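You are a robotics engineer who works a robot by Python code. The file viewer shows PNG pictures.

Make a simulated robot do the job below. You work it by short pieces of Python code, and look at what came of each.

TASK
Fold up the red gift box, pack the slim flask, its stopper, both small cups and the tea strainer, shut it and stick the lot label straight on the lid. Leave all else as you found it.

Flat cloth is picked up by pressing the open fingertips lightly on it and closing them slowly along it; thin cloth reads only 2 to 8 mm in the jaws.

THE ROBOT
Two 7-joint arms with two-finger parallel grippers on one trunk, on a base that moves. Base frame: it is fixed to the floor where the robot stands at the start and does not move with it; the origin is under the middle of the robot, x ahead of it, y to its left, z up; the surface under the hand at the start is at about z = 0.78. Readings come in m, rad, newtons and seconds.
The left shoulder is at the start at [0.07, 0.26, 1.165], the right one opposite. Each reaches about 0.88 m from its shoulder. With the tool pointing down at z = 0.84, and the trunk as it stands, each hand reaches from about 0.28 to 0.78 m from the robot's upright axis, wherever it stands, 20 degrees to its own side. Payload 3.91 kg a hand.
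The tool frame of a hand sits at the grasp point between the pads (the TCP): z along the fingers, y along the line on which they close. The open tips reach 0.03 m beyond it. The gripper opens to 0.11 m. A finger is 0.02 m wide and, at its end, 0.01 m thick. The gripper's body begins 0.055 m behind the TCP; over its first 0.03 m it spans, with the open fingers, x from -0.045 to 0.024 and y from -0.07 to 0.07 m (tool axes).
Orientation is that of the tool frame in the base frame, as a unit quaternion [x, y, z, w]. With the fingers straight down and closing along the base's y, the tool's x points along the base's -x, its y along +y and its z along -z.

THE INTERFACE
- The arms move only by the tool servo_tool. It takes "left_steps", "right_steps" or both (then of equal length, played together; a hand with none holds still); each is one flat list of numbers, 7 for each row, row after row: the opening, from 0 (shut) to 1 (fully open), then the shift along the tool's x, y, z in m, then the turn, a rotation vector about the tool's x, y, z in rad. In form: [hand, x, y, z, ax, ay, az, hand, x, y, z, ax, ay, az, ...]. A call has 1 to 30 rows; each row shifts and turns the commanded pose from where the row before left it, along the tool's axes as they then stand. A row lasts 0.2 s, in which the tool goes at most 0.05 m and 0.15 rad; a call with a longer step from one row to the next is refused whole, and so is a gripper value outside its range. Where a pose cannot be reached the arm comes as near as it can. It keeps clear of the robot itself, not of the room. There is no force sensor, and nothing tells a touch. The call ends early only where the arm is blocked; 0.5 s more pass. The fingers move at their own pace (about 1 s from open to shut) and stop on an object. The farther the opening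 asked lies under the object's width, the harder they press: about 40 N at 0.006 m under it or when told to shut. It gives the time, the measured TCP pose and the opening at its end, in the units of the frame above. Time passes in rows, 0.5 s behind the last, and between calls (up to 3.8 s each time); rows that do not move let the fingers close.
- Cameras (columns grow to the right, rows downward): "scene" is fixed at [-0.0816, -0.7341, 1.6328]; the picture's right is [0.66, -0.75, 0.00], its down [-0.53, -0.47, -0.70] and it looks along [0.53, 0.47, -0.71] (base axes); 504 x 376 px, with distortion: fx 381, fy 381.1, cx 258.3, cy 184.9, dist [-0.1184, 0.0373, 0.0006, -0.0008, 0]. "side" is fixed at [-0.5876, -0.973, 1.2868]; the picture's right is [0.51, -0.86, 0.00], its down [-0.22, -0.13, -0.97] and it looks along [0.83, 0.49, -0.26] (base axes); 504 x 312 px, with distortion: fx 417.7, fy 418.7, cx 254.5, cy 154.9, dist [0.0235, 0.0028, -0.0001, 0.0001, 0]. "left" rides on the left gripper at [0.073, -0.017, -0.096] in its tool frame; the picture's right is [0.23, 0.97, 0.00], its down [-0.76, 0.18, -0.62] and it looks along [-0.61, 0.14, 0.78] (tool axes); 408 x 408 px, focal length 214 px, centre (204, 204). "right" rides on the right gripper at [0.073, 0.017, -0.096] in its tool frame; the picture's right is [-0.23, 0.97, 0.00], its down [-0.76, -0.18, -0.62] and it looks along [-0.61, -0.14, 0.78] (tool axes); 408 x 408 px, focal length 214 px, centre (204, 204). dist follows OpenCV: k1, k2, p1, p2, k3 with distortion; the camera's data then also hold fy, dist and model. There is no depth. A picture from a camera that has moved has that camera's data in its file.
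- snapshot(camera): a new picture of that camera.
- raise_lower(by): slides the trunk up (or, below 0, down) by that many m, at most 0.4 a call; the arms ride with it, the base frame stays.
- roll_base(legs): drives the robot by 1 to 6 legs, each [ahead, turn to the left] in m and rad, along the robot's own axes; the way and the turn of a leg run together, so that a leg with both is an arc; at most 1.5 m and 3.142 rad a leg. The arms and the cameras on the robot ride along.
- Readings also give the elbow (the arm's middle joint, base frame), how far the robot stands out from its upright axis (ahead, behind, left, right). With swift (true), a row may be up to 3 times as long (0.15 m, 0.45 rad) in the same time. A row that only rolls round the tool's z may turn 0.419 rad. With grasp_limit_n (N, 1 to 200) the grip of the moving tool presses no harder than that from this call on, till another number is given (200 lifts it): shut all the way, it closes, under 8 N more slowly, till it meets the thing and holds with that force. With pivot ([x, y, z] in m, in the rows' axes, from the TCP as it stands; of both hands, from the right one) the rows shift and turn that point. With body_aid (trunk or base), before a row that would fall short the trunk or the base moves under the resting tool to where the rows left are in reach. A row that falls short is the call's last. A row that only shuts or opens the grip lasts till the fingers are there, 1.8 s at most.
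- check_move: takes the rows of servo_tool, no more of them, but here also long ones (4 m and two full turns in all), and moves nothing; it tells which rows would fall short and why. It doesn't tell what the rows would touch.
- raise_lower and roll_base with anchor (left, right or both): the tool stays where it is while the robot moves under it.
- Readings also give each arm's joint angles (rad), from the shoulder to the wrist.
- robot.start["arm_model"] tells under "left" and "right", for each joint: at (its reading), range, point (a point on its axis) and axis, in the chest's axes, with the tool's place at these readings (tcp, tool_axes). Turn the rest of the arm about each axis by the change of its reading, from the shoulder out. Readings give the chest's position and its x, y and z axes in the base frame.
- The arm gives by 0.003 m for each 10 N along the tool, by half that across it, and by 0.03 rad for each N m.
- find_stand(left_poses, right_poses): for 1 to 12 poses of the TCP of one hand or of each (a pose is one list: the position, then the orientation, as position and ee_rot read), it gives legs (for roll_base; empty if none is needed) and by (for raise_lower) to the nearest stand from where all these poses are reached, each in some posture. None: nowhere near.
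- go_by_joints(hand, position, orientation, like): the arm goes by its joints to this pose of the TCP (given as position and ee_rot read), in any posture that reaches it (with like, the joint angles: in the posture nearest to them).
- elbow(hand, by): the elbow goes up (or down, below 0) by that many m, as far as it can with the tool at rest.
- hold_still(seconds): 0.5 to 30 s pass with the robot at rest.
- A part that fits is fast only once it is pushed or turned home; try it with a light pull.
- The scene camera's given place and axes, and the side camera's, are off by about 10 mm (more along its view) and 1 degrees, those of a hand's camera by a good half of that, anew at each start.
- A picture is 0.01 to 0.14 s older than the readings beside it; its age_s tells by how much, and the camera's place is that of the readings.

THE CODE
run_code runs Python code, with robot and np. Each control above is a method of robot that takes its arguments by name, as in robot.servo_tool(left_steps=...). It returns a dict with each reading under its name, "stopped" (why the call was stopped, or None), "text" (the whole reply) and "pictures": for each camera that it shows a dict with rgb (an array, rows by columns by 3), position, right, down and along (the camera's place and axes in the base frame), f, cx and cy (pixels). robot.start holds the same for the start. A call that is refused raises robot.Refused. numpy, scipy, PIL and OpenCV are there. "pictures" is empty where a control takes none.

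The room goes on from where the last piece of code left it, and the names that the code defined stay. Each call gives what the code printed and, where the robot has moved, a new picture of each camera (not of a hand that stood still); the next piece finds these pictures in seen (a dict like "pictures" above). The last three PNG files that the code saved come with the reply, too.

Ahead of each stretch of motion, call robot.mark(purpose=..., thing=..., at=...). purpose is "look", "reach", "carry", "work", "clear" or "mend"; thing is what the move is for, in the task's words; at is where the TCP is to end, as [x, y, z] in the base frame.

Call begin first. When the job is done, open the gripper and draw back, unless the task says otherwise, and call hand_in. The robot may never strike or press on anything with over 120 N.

Request:
begin()

```text
The code runs in /workdir/runs/start0.
time_s: 0.0
left_position: [0.4809, 0.3968, 1.075]
left_ee_rot: [0.0, 1.0, 0.0, 0.0]
left_width: 0.1098
left_joint angles: [2.349, 0.845, -2.173, 1.847, -1.459, 0.475, 2.445]
left_elbow: [0.274, 0.5249, 1.342]
right_position: [0.4492, -0.0867, 1.1762]
right_ee_rot: [-0.001, 1.0, -0.001, 0.0]
right_width: 0.1101
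right_joint angles: [2.63, 0.129, -2.204, 1.833, -0.838, 0.901, -3.011]
right_elbow: [0.2705, -0.2846, 1.4858]
trunk travel left (down, up): [-0.675, 0.265]
robot x, y, heading: [0.0032, -0.0, -0.001]
stands out: [0.534, 0.284, 0.608, 0.355]
chest position: [0.0013, 0.0001, 1.1652]
chest axes: [[1.0, 0.0, -0.0002], [0.0, 1.0, -0.0002], [0.0002, 0.0002, 1.0]]
at 0 s; pictures: scene, right, left, side
```

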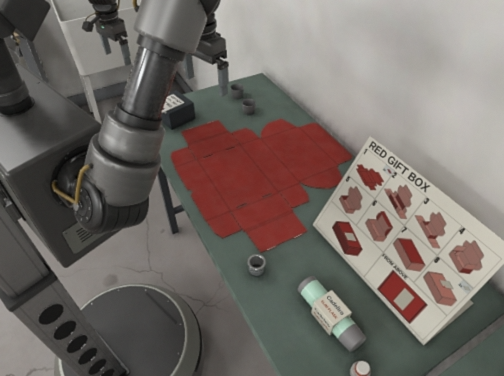

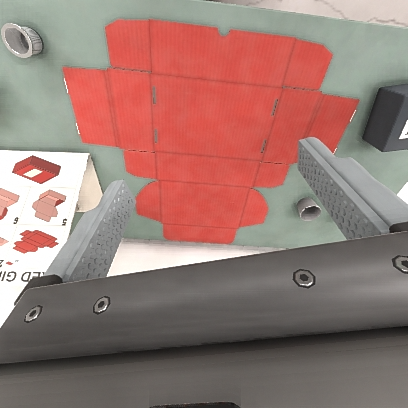

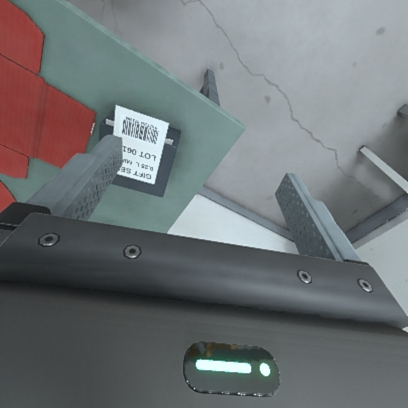

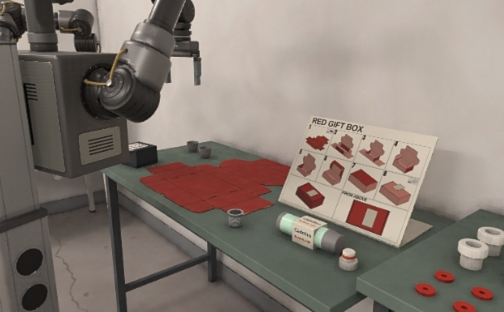

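```python
import numpy as np, cv2
from PIL import Image
print(robot.start.keys())
P=robot.start['pictures']
for k,v in P.items():
    print(k,{a:(b if a!='rgb' else b.shape) for a,b in v.items()})
def up(img,name,box=None,s=3):
    a=img
    if box: a=a[box[1]:box[3],box[0]:box[2]]
    Image.fromarray(np.ascontiguousarray(a)).resize((a.shape[1]*s,a.shape[0]*s),Image.LANCZOS).save(name)
up(P['scene']['rgb'],'a.png',None,3)
up(P['scene']['rgb'],'b.png',(300,125,504,355),6)
up(P['side']['rgb'],'c.png',(265,105,450,255),7)
print(robot.start['arm_model'])
print(robot.start['text'])
```

```text
dict_keys(['stopped', 'text', 'time_s', 'left_position', 'left_ee_rot', 'left_width', 'left_joint angles', 'left_elbow', 'right_position', 'right_ee_rot', 'right_width', 'right_joint angles', 'right_elbow', 'trunk travel left (down, up)', 'robot x, y, heading', 'stands out', 'chest position', 'chest axes', 'pictures', 'arm_model'])
scene {'position': array([-0.0816, -0.7341,  1.6328]), 'right': array([ 0.6633, -0.7483,  0.    ]), 'down': array([-0.5316, -0.4712, -0.7038]), 'along': array([ 0.5267,  0.4669, -0.7104]), 'f': 381.0, 'cx': 258.3, 'cy': 184.9, 'fy': 381.1, 'dist': array([-0.1184,  0.0373,  0.0006, -0.0008,  0.    ]), 'model': 'radial', 'age_s': 0.066, 'rgb': (376, 504, 3)}
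right {'position': array([ 0.375 , -0.0715,  1.2707]), 'right': array([ 0.2285,  0.9736, -0.0022]), 'down': array([ 0.7618, -0.1774,  0.623 ]), 'along': array([ 0.6061, -0.1441, -0.7822]), 'f': 214.0, 'cx': 204.0, 'cy': 204.0, 'age_s': 0.037, 'rgb': (408, 408, 3)}
left {'position': array([0.4078, 0.3808, 1.1697]), 'right': array([-2.261e-01,  9.741e-01, -6.000e-04]), 'down': array([0.761 , 0.177 , 0.6242]), 'along': array([ 0.6081,  0.1408, -0.7813]), 'f': 214.0, 'cx': 204.0, 'cy': 204.0, 'age_s': 0.033, 'rgb': (408, 408, 3)}
side {'position': array([-0.5876, -0.973 ,  1.2868]), 'right': array([ 0.5066, -0.8622,  0.    ]), 'down': array([-0.2221, -0.1305, -0.9663]), 'along': array([ 0.8331,  0.4895, -0.2576]), 'f': 417.7, 'cx': 254.5, 'cy': 154.9, 'fy': 418.7, 'dist': array([ 0.0235,  0.0028, -0.0001,  0.0001,  0.    ]), 'model': 'radial', 'age_s': 0.071, 'rgb': (312, 504, 3)}
{'left': {'at': [2.34991, 0.84439, -2.17311, 1.84603, -1.45997, 0.4749, 2.44486], 'range': [[-1.15192, 2.96706], [-0.40143, 2.56563], [-2.56563, 2.56563], [0.03491, 2.51327], [-1.46608, 1.46608], [-2.00713, 2.00713], [-3.00197, 3.00197]], 'point': [[0.0698, 0.1876, 0.0001], [0.0698, 0.26, 0.0001], [0.1235, 0.3448, 0.0531], [0.2746, 0.5259, 0.1777], [0.4527, 0.3742, 0.1691], [0.4799, 0.3969, 0.1001], [0.4799, 0.3969, 0.0451]], 'axis': [[0.0, -1.0, -0.0002], [-0.7027, -0.0001, 0.7114], [-0.4725, -0.7475, -0.4669], [0.2778, 0.3764, -0.8838], [-0.682, -0.5706, -0.4574], [-0.6416, 0.767, -0.0001], [-0.0002, 0.0, 1.0]], 'slides': [False, False, False, False, False, False, False], 'tcp': [0.4799, 0.3969, -0.0899], 'tool_axes': [[-1.0, 0.0001, -0.0002], [0.0001, 1.0, 0.0], [0.0002, 0.0, -1.0]]}, 'right': {'at': [2.63021, 0.1295, -2.2047, 1.8326, -0.83741, 0.90094, -3.00999], 'range': [[-1.15192, 2.96706],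 [-0.40143, 2.56563], [-2.56563, 2.56563], [0.03491, 2.51327], [-1.46608, 1.46608], [-2.00713, 2.00713], [-3.00197, 3.00197]], 'point': [[0.0698, -0.188, 0.0001], [0.0698, -0.2603, 0.0], [0.1249, -0.275, 0.0982], [0.271, -0.2845, 0.3211], [0.3882, -0.095, 0.2489], [0.4484, -0.0871, 0.2007], [0.4484, -0.0871, 0.1457]], 'axis': [[0.0, -1.0, -0.0002], [0.8721, 0.0001, -0.4893], [0.4852, -0.1293, 0.8648], [-0.6653, 0.5873, 0.461], [0.6156, 0.082, 0.7838], [-0.1314, 0.9913, -0.0004], [-0.0001, -0.0005, -1.0]], 'slides': [False, False, False, False, False, False, False], 'tcp': [0.4484, -0.0872, 0.0107], 'tool_axes': [[-1.0, -0.0002, 0.0001], [-0.0002, 1.0, -0.0005], [-0.0001, -0.0005, -1.0]]}}
time_s: 0.0
left_position: [0.4809, 0.3968, 1.075]
left_ee_rot: [0.0, 1.0, 0.0, 0.0]
left_width: 0.1098
left_joint angles: [2.349, 0.845, -2.173, 1.847, -1.459, 0.475, 2.445]
left_elbow: [0.274, 0.5249, 1.342]
right_position: [0.4492, -0.0867, 1.1762]
right_ee_rot: [-0.001, 1.0, -0.001, 0.0]
right_width: 0.1101
right_joint angles: [2.63, 0.129, -2.204, 1.833, -0.838, 0.901, -3.011]
right_elbow: [0.2705, -0.2846, 1.4858]
trunk travel left (down, up): [-0.675, 0.265]
robot x, y, heading: [0.0032, -0.0, -0.001]
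stands out: [0.534, 0.284, 0.608, 0.355]
chest position: [0.0013, 0.0001, 1.1652]
chest axes: [[1.0, 0.0, -0.0002], [0.0, 1.0, -0.0002], [0.0002, 0.0002, 1.0]]
at 0 s; pictures: a.png, b.png, c.png
```

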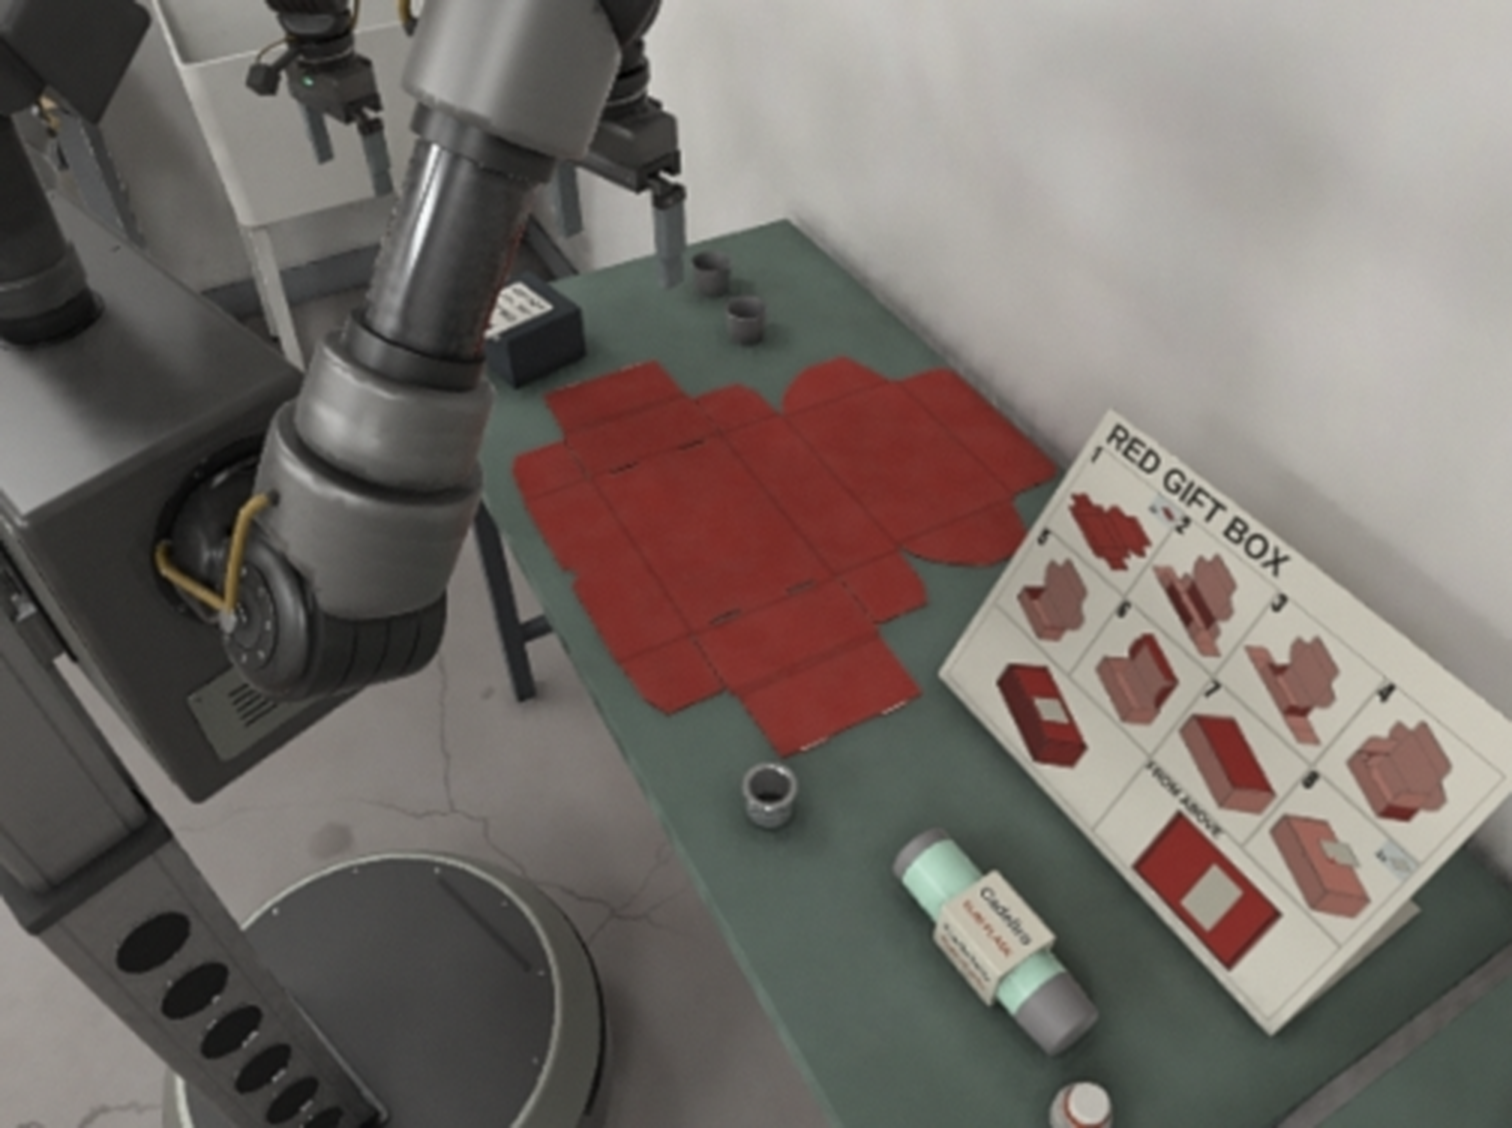

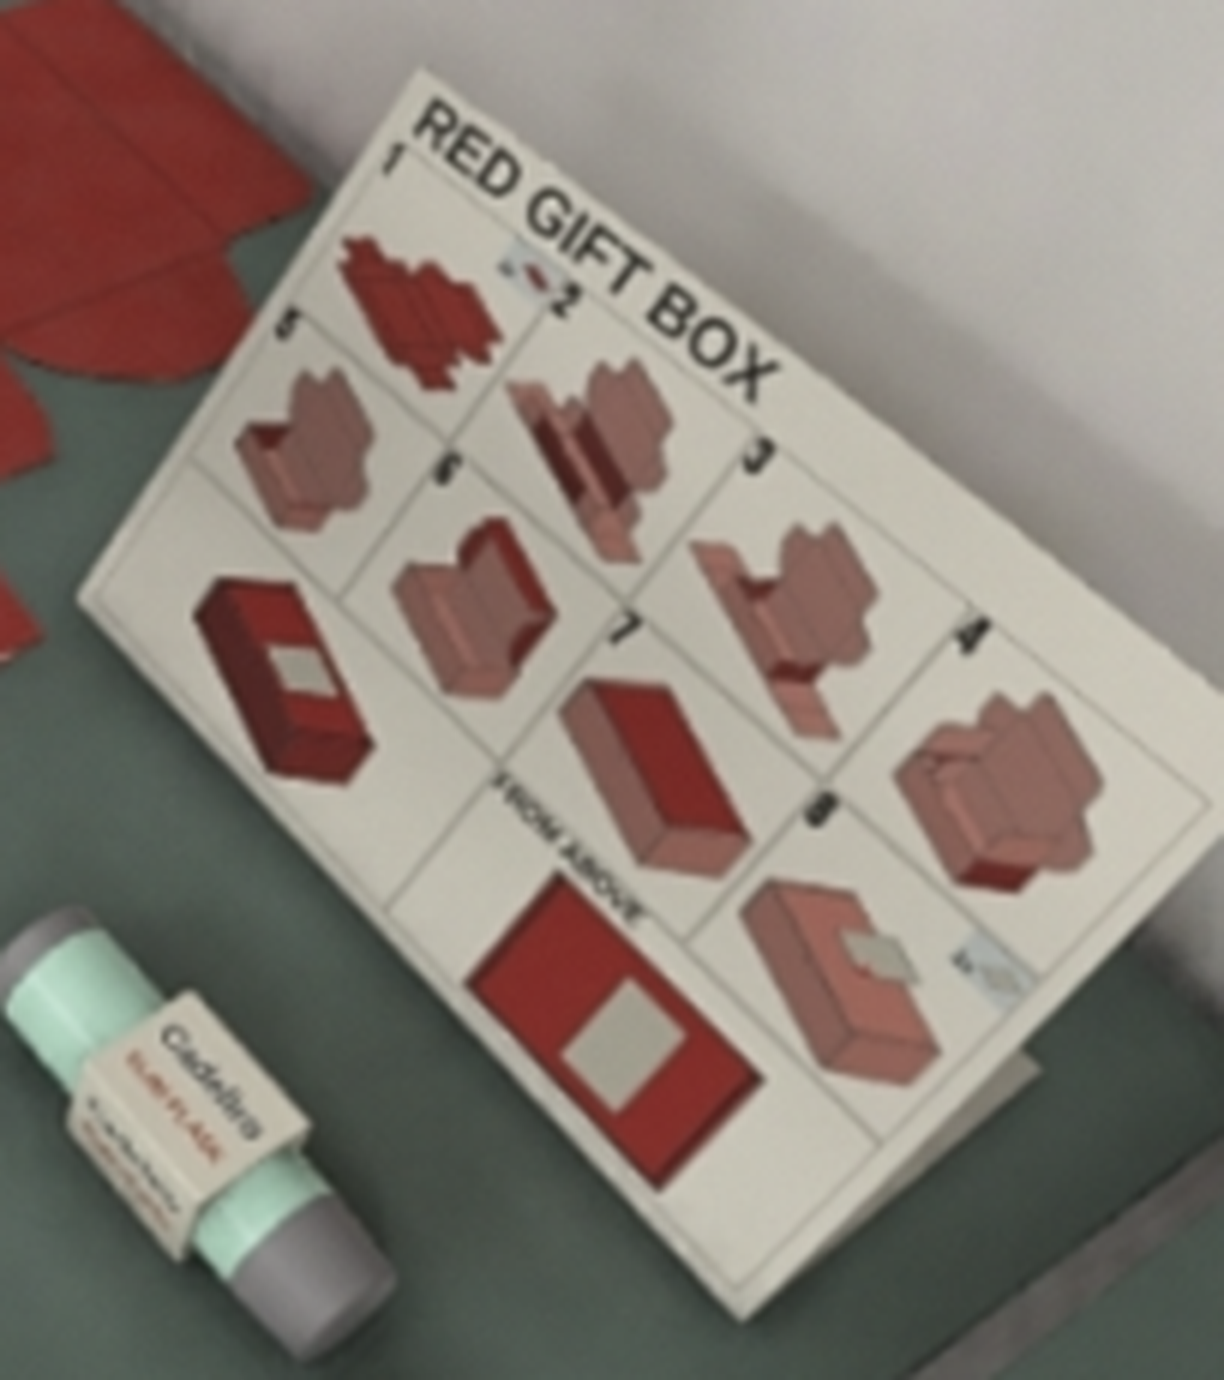

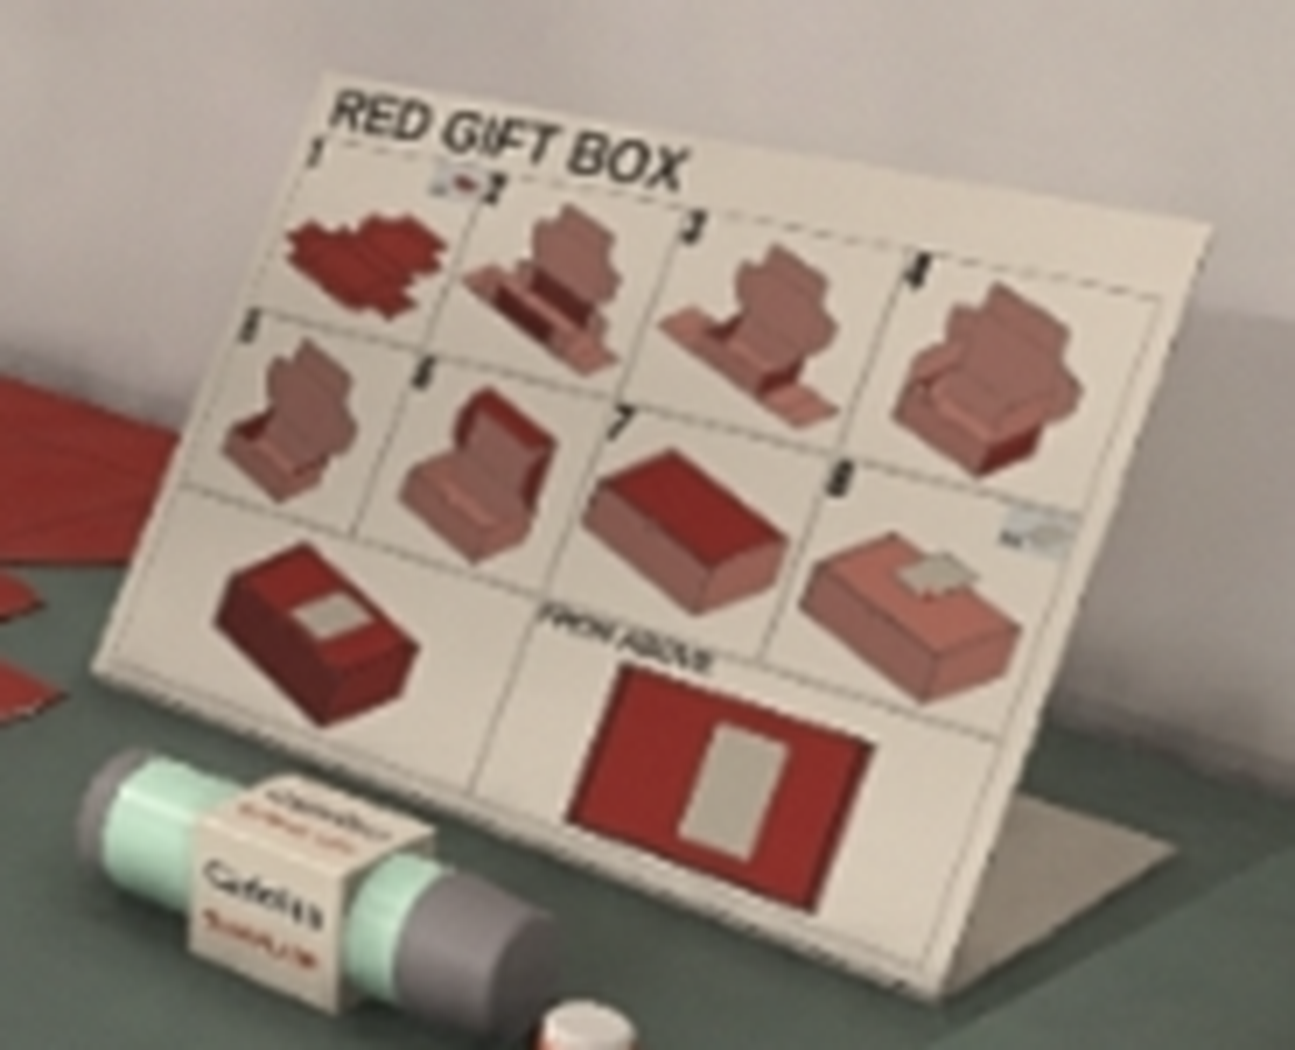

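```python
from scipy.spatial.transform import Rotation as Rot
def proj(cam,X):
    X=np.atleast_2d(np.asarray(X,float))-cam['position']
    x=X@cam['right']; y=X@cam['down']; z=X@cam['along']
    x=x/z;y=y/z
    if 'dist' in cam:
        k1,k2,p1,p2,k3=cam['dist']; r2=x*x+y*y
        d=1+k1*r2+k2*r2**2+k3*r2**3
        x,y=x*d+2*p1*x*y+p2*(r2+2*x*x), y*d+p1*(r2+2*y*y)+2*p2*x*y
    return np.stack([cam['f']*x+cam['cx'],cam.get('fy',cam['f'])*y+cam['cy']],-1)
def ray(cam,uv):
    u,v=uv
    x=(u-cam['cx'])/cam['f']; y=(v-cam['cy'])/cam.get('fy',cam['f'])
    if 'dist' in cam:
        K=np.array([[cam['f'],0,cam['cx']],[0,cam.get('fy',cam['f']),cam['cy']],[0,0,1]])
        x,y=cv2.undistortPoints(np.array([[[u,v]]],float),K,np.array(cam['dist']))[0,0]
    d=x*cam['right']+y*cam['down']+cam['along']
    return d/np.linalg.norm(d)
def onz(cam,uv,z):
    d=ray(cam,uv); t=(z-cam['position'][2])/d[2]
    return cam['position']+t*d
def tri(*obs):
    A=np.zeros((3,3));b=np.zeros(3)
    for cam,uv in obs:
        d=ray(cam,uv);M=np.eye(3)-np.outer(d,d);A+=M;b+=M@cam['position']
    X=np.linalg.solve(A,b)
    return X,[np.round(proj(c,X)[0]-uv,1) for c,uv in obs]
from PIL import ImageDraw
def ortho(cam,name,z=0.78,xr=(0.25,0.9),yr=(-0.45,0.4),res=0.0007,grid=0.05,gain=1.0):
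    xs=np.arange(xr[1],xr[0],-res); ys=np.arange(yr[1],yr[0],-res)
    Y,X=np.meshgrid(ys,xs)
    uv=proj(cam,np.stack([X.ravel(),Y.ravel(),np.full(X.size,z)],-1)).reshape(*X.shape,2).astype(np.float32)
    im=cv2.remap(cam['rgb'],uv[...,0],uv[...,1],cv2.INTER_CUBIC)
    im=np.clip(im.astype(float)*gain,0,255).astype(np.uint8)
    I=Image.fromarray(im);D=ImageDraw.Draw(I)
    if grid:
        for x in np.arange(np.ceil(xr[0]/grid)*grid,xr[1],grid):
            r=(xr[1]-x)/res; D.line([(0,r),(12,r)],fill=(255,255,0)); D.text((14,r-5),'%.2f'%x,fill=(255,255,0))
            for y in np.arange(np.ceil(yr[0]/grid)*grid,yr[1],grid):
                c=(yr[1]-y)/res; D.line([(c-3,r),(c+3,r)],fill=(0,255,255));D.line([(c,r-3),(c,r+3)],fill=(0,255,255))
        for y in np.arange(np.ceil(yr[0]/grid)*grid,yr[1],grid):
            c=(yr[1]-y)/res; D.text((c-12,2),'%.2f'%y,fill=(255,255,0))
    I.save(name)
ortho(P['scene'],'a.png',gain=1.4)
ortho(P['right'],'b.png')
up(P['right']['rgb'],'c.png',(40,0,408,260),4)
```

```text
at 0 s; pictures: a.png, b.png, c.png
```

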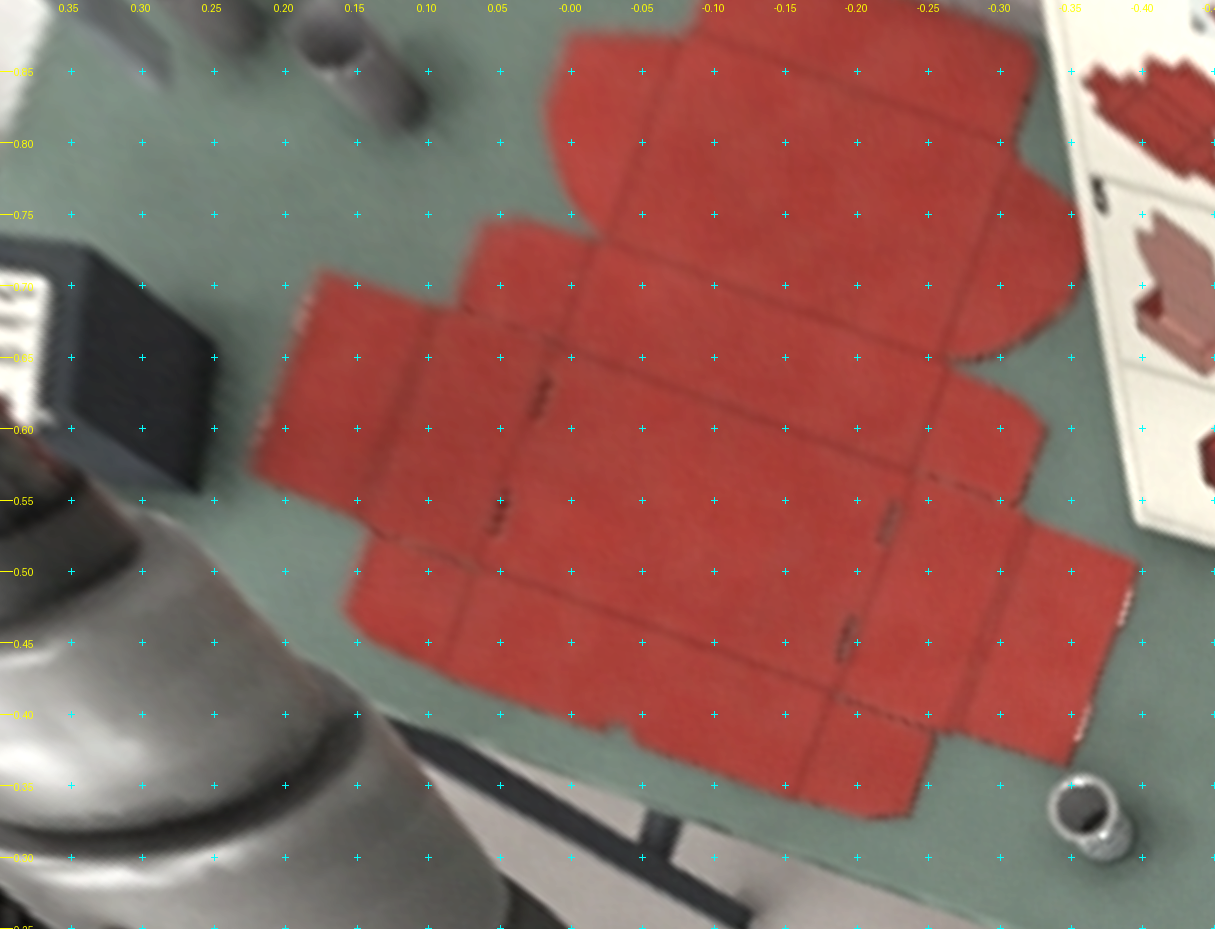

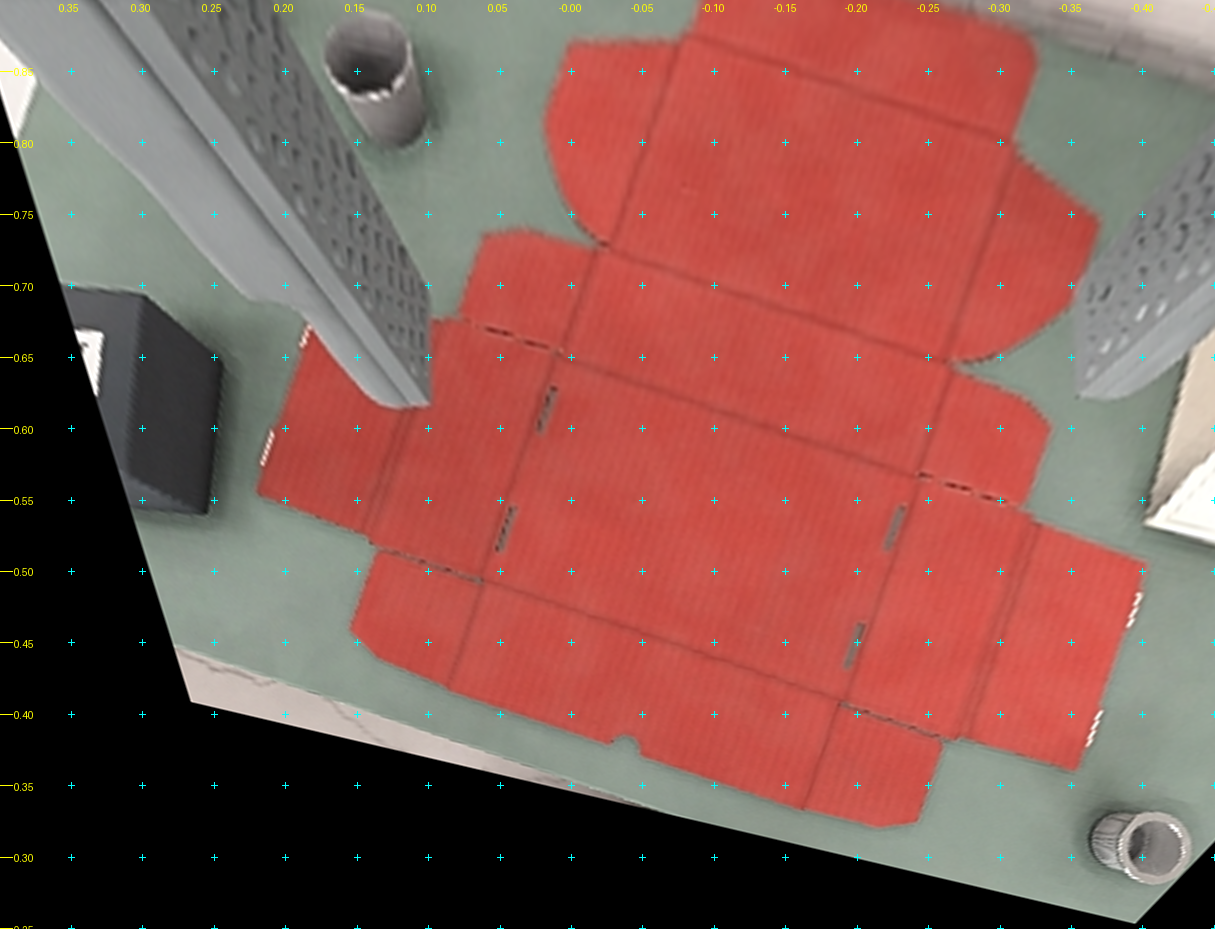

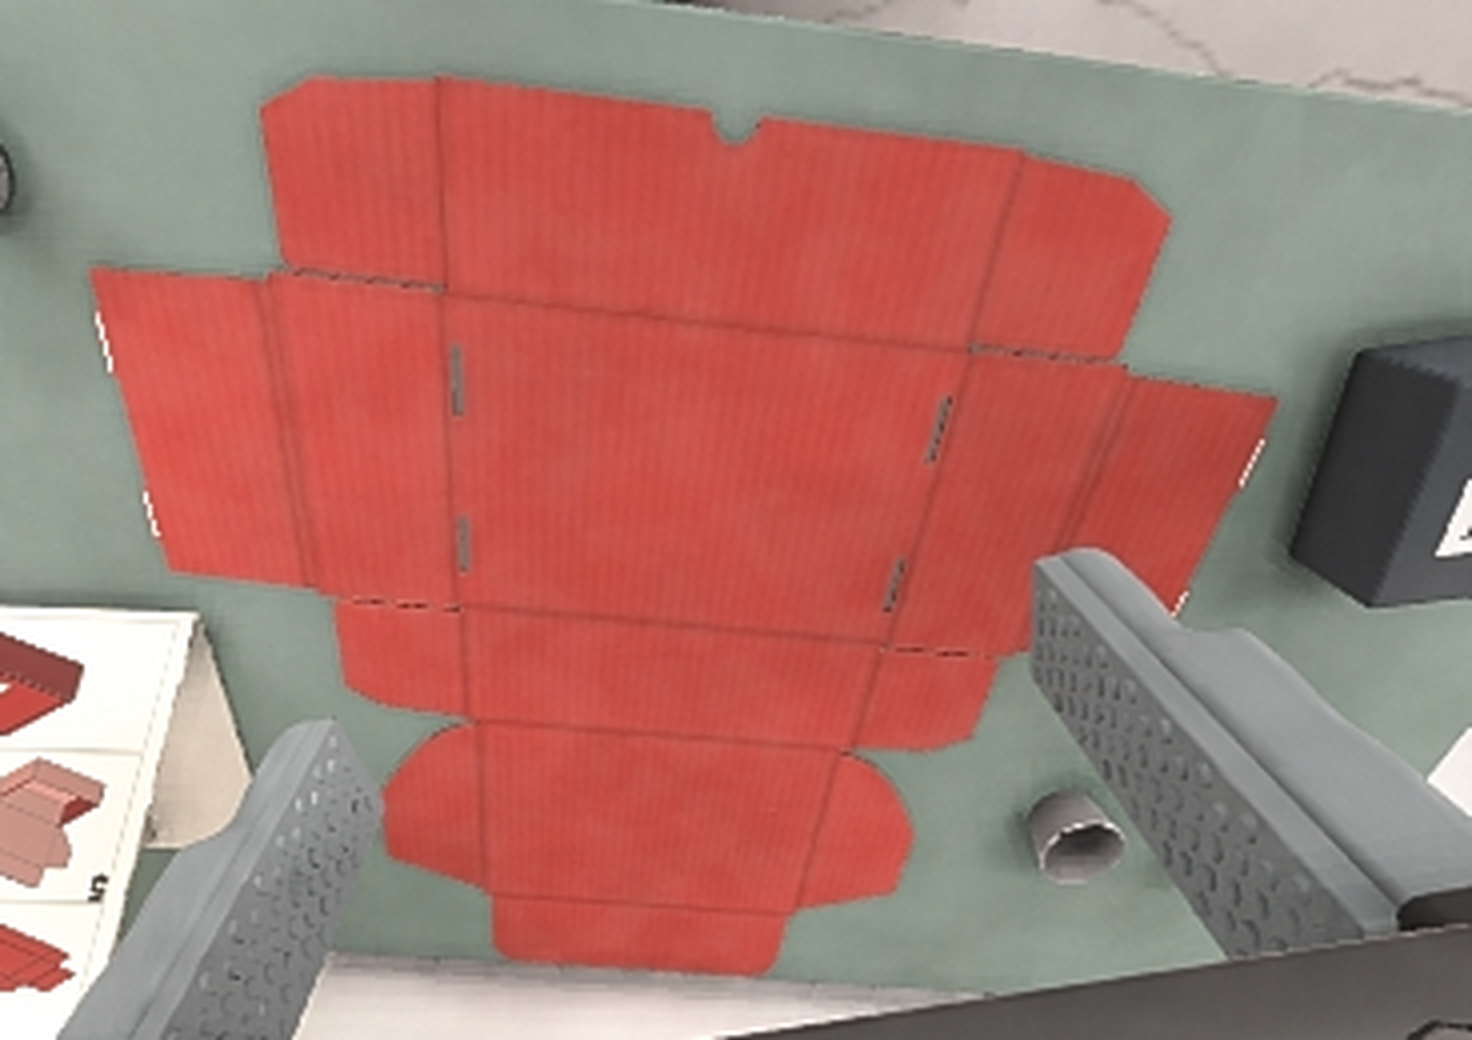

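```python
up(np.clip(P['side']['rgb']*1.4,0,255).astype(np.uint8),'a.png',(100,125,310,240),7)
up(P['left']['rgb'],'b.png',(0,0,260,260),5)
up(P['side']['rgb'],'c.png',None,3)
```

```text
at 0 s; pictures: a.png, b.png, c.png
```

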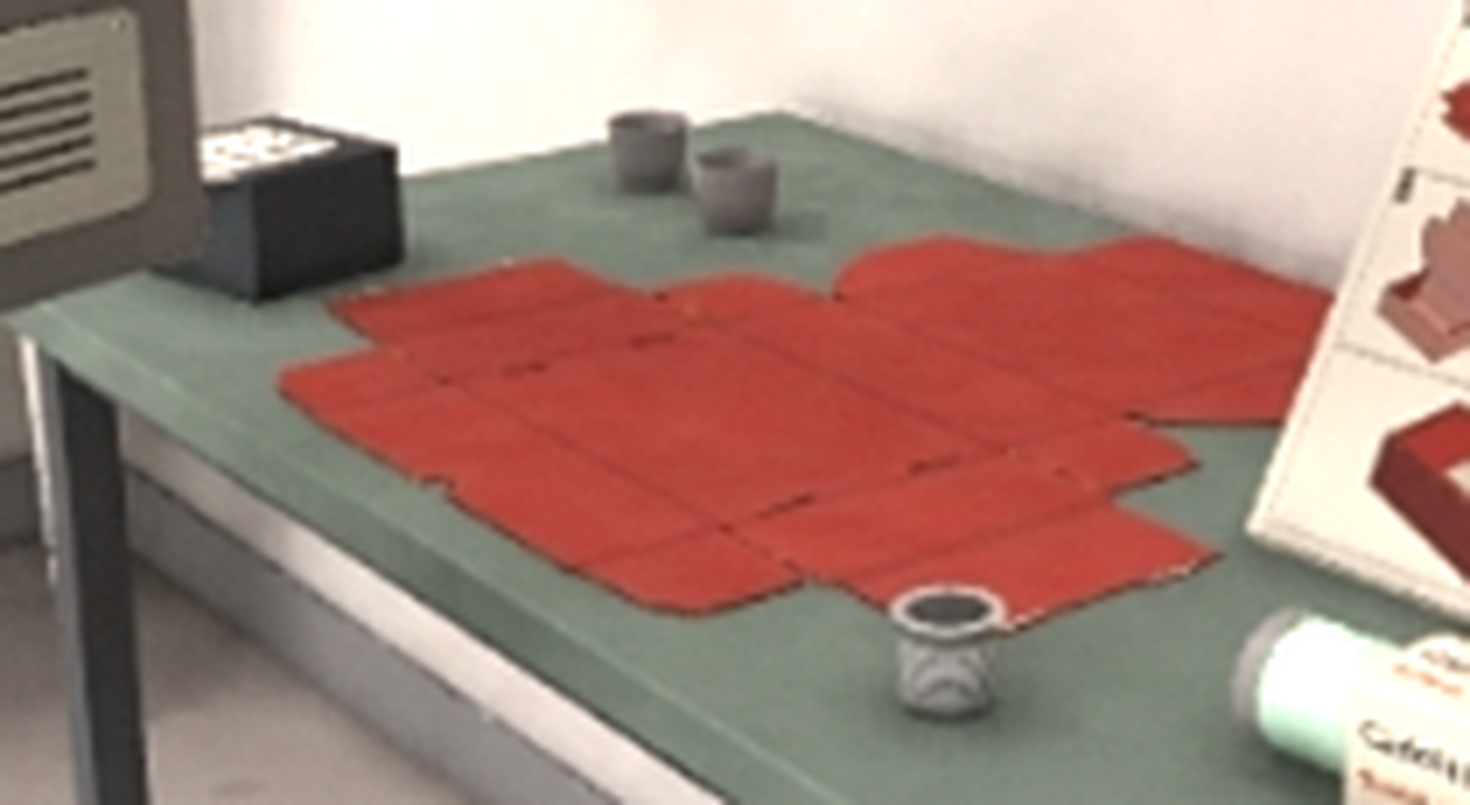

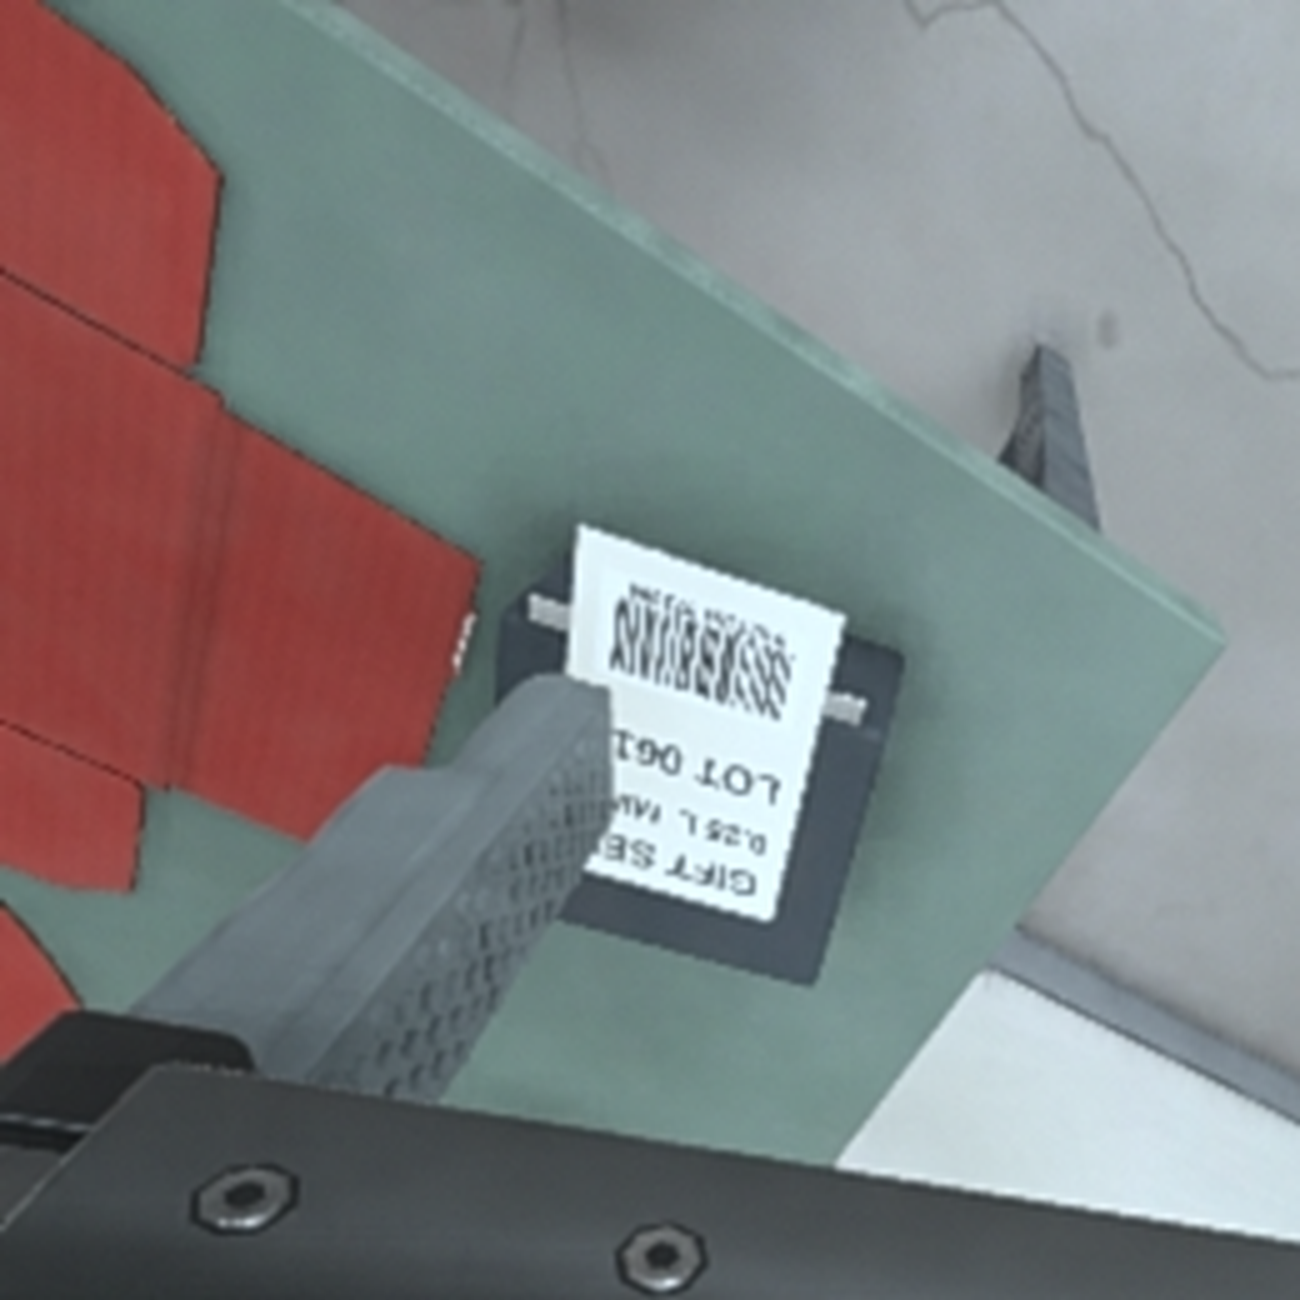

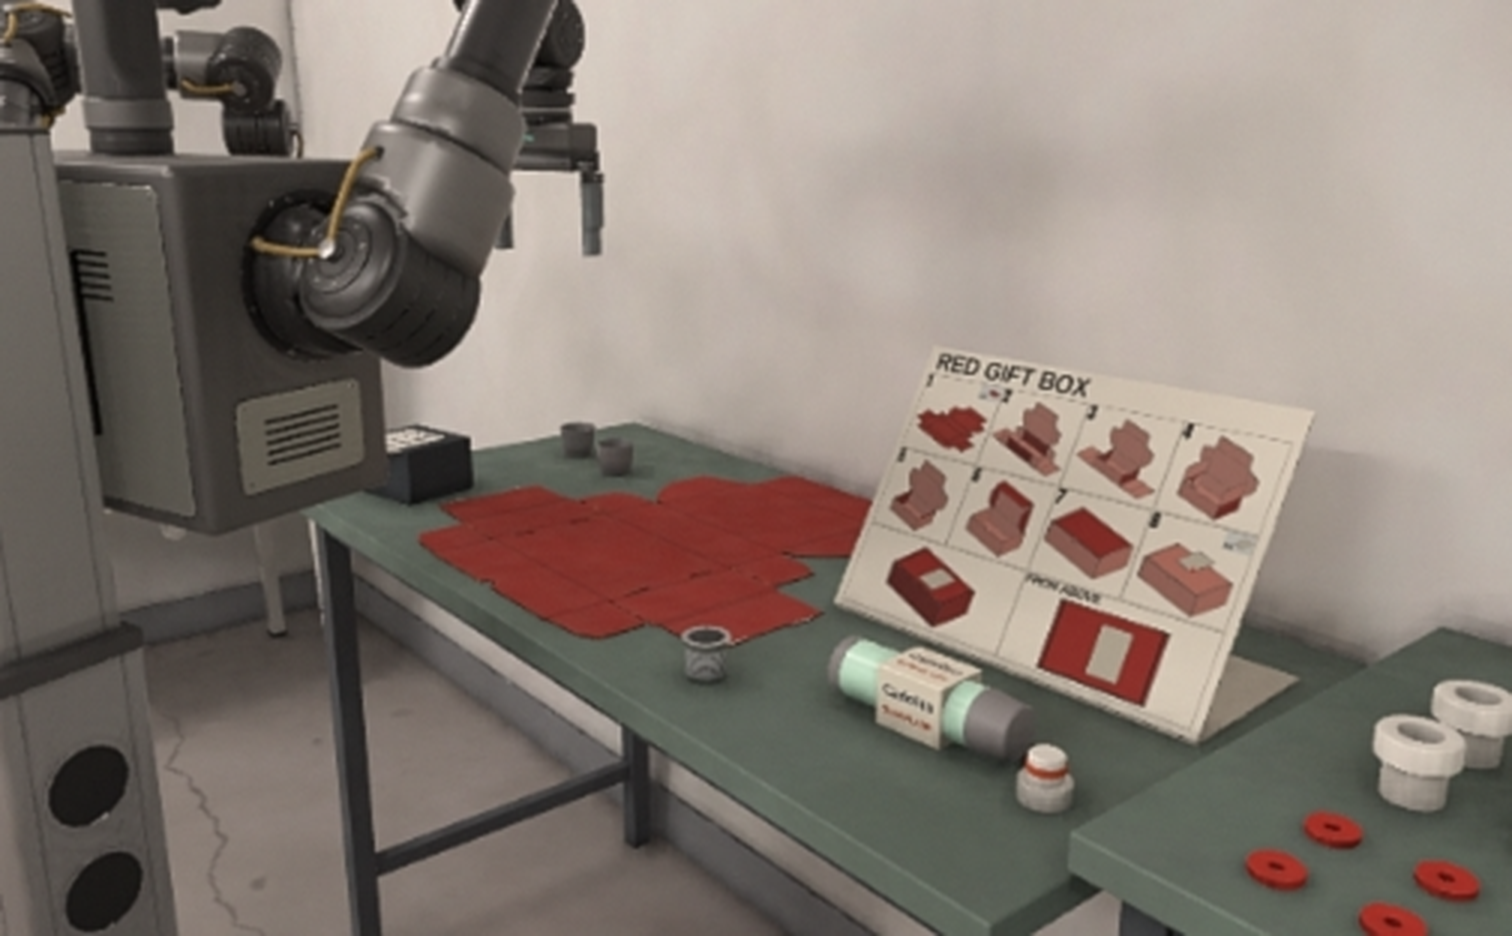

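```python
cR=P['right']
def px(X,Y,off=(40,0),s=4): return np.array([(X+0.5)/s+off[0],(Y+0.5)/s+off[1]])
pts={'FR':(444,291),'FL':(971,349),'BR':(463,607),'BL':(882,646),'LR':(474,724),'LL':(843,751),'TR':(489,891),'TL':(798,912),'FTR':(438,76),'FTL':(1021,153),'IRF':(92,268),'IRB':(172,571),'ILF':(1277,399)}
W={k:onz(cR,px(*v),0.78) for k,v in pts.items()}
c=(W['FR']+W['FL']+W['BR']+W['BL'])/4
vv=(W['FL']-W['FR']+W['BL']-W['BR']); ang=np.arctan2(vv[1],vv[0])-np.pi/2
print(c,np.degrees(ang))
def frame(c,ang):
    R=np.array([[np.cos(ang),-np.sin(ang),0],[np.sin(ang),np.cos(ang),0],[0,0,1]]);return np.array(c,float),R
B0=frame(c,ang)
for k,v in W.items(): print(k,np.round((v-B0[0])@B0[1],4))
def orthoB(cam,name,B,w=0.0,ur=(-0.22,0.45),vr=(-0.36,0.36),res=0.0005,grid=0.05,gain=1.0,lines=None):
    us=np.arange(ur[1],ur[0],-res); vs=np.arange(vr[1],vr[0],-res)
    V,U=np.meshgrid(vs,us)
    X=np.stack([U.ravel(),V.ravel(),np.full(U.size,w)],-1)@B[1].T+B[0]
    uv=(proj(cam,X)-0.5).reshape(*U.shape,2).astype(np.float32)
    im=cv2.remap(cam['rgb'],uv[...,0],uv[...,1],cv2.INTER_CUBIC)
    im=np.clip(im.astype(float)*gain,0,255).astype(np.uint8)
    I=Image.fromarray(im);D=ImageDraw.Draw(I)
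    if grid:
        for x in np.arange(np.ceil(ur[0]/grid)*grid,ur[1],grid):
            r=(ur[1]-x)/res; D.text((2,r-5),'%.2f'%x,fill=(255,255,0))
            for y in np.arange(np.ceil(vr[0]/grid)*grid,vr[1],grid):
                c=(vr[1]-y)/res; D.line([(c-3,r),(c+3,r)],fill=(0,255,255));D.line([(c,r-3),(c,r+3)],fill=(0,255,255))
        for y in np.arange(np.ceil(vr[0]/grid)*grid,vr[1],grid):
            c=(vr[1]-y)/res; D.text((c-12,2),'%.2f'%y,fill=(255,255,0))
    if lines:
        for L in lines:
            D.line([((vr[1]-p[1])/res,(ur[1]-p[0])/res) for p in L],fill=(255,255,0))
    I.save(name)
orthoB(cR,'a.png',B0)
orthoB(P['scene'],'b.png',B0,ur=(-0.25,0.5),vr=(-0.85,0.55),res=0.001,gain=1.3)
up(cR['rgb'],'c.png',(0,110,408,330),4)
```

```text
[ 0.53214093 -0.08847438  0.78      ] -18.79335728519714
FR [-0.0836 -0.1335  0.    ]
FL [-0.0842  0.1331  0.    ]
BR [ 0.0836 -0.1312  0.    ]
BL [0.0842 0.1316 0.    ]
LR [ 0.1683 -0.1274  0.    ]
LL [0.1653 0.1257 0.    ]
TR [ 0.3236 -0.1209  0.    ]
TL [0.3223 0.1261 0.    ]
FTR [-0.1644 -0.1316  0.    ]
FTL [-0.1634  0.1298  0.    ]
IRF [-0.0766 -0.3033  0.    ]
IRB [ 0.0775 -0.3035  0.    ]
ILF [-0.0771  0.3012  0.    ]
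at 0 s; pictures: a.png, b.png, c.png
```

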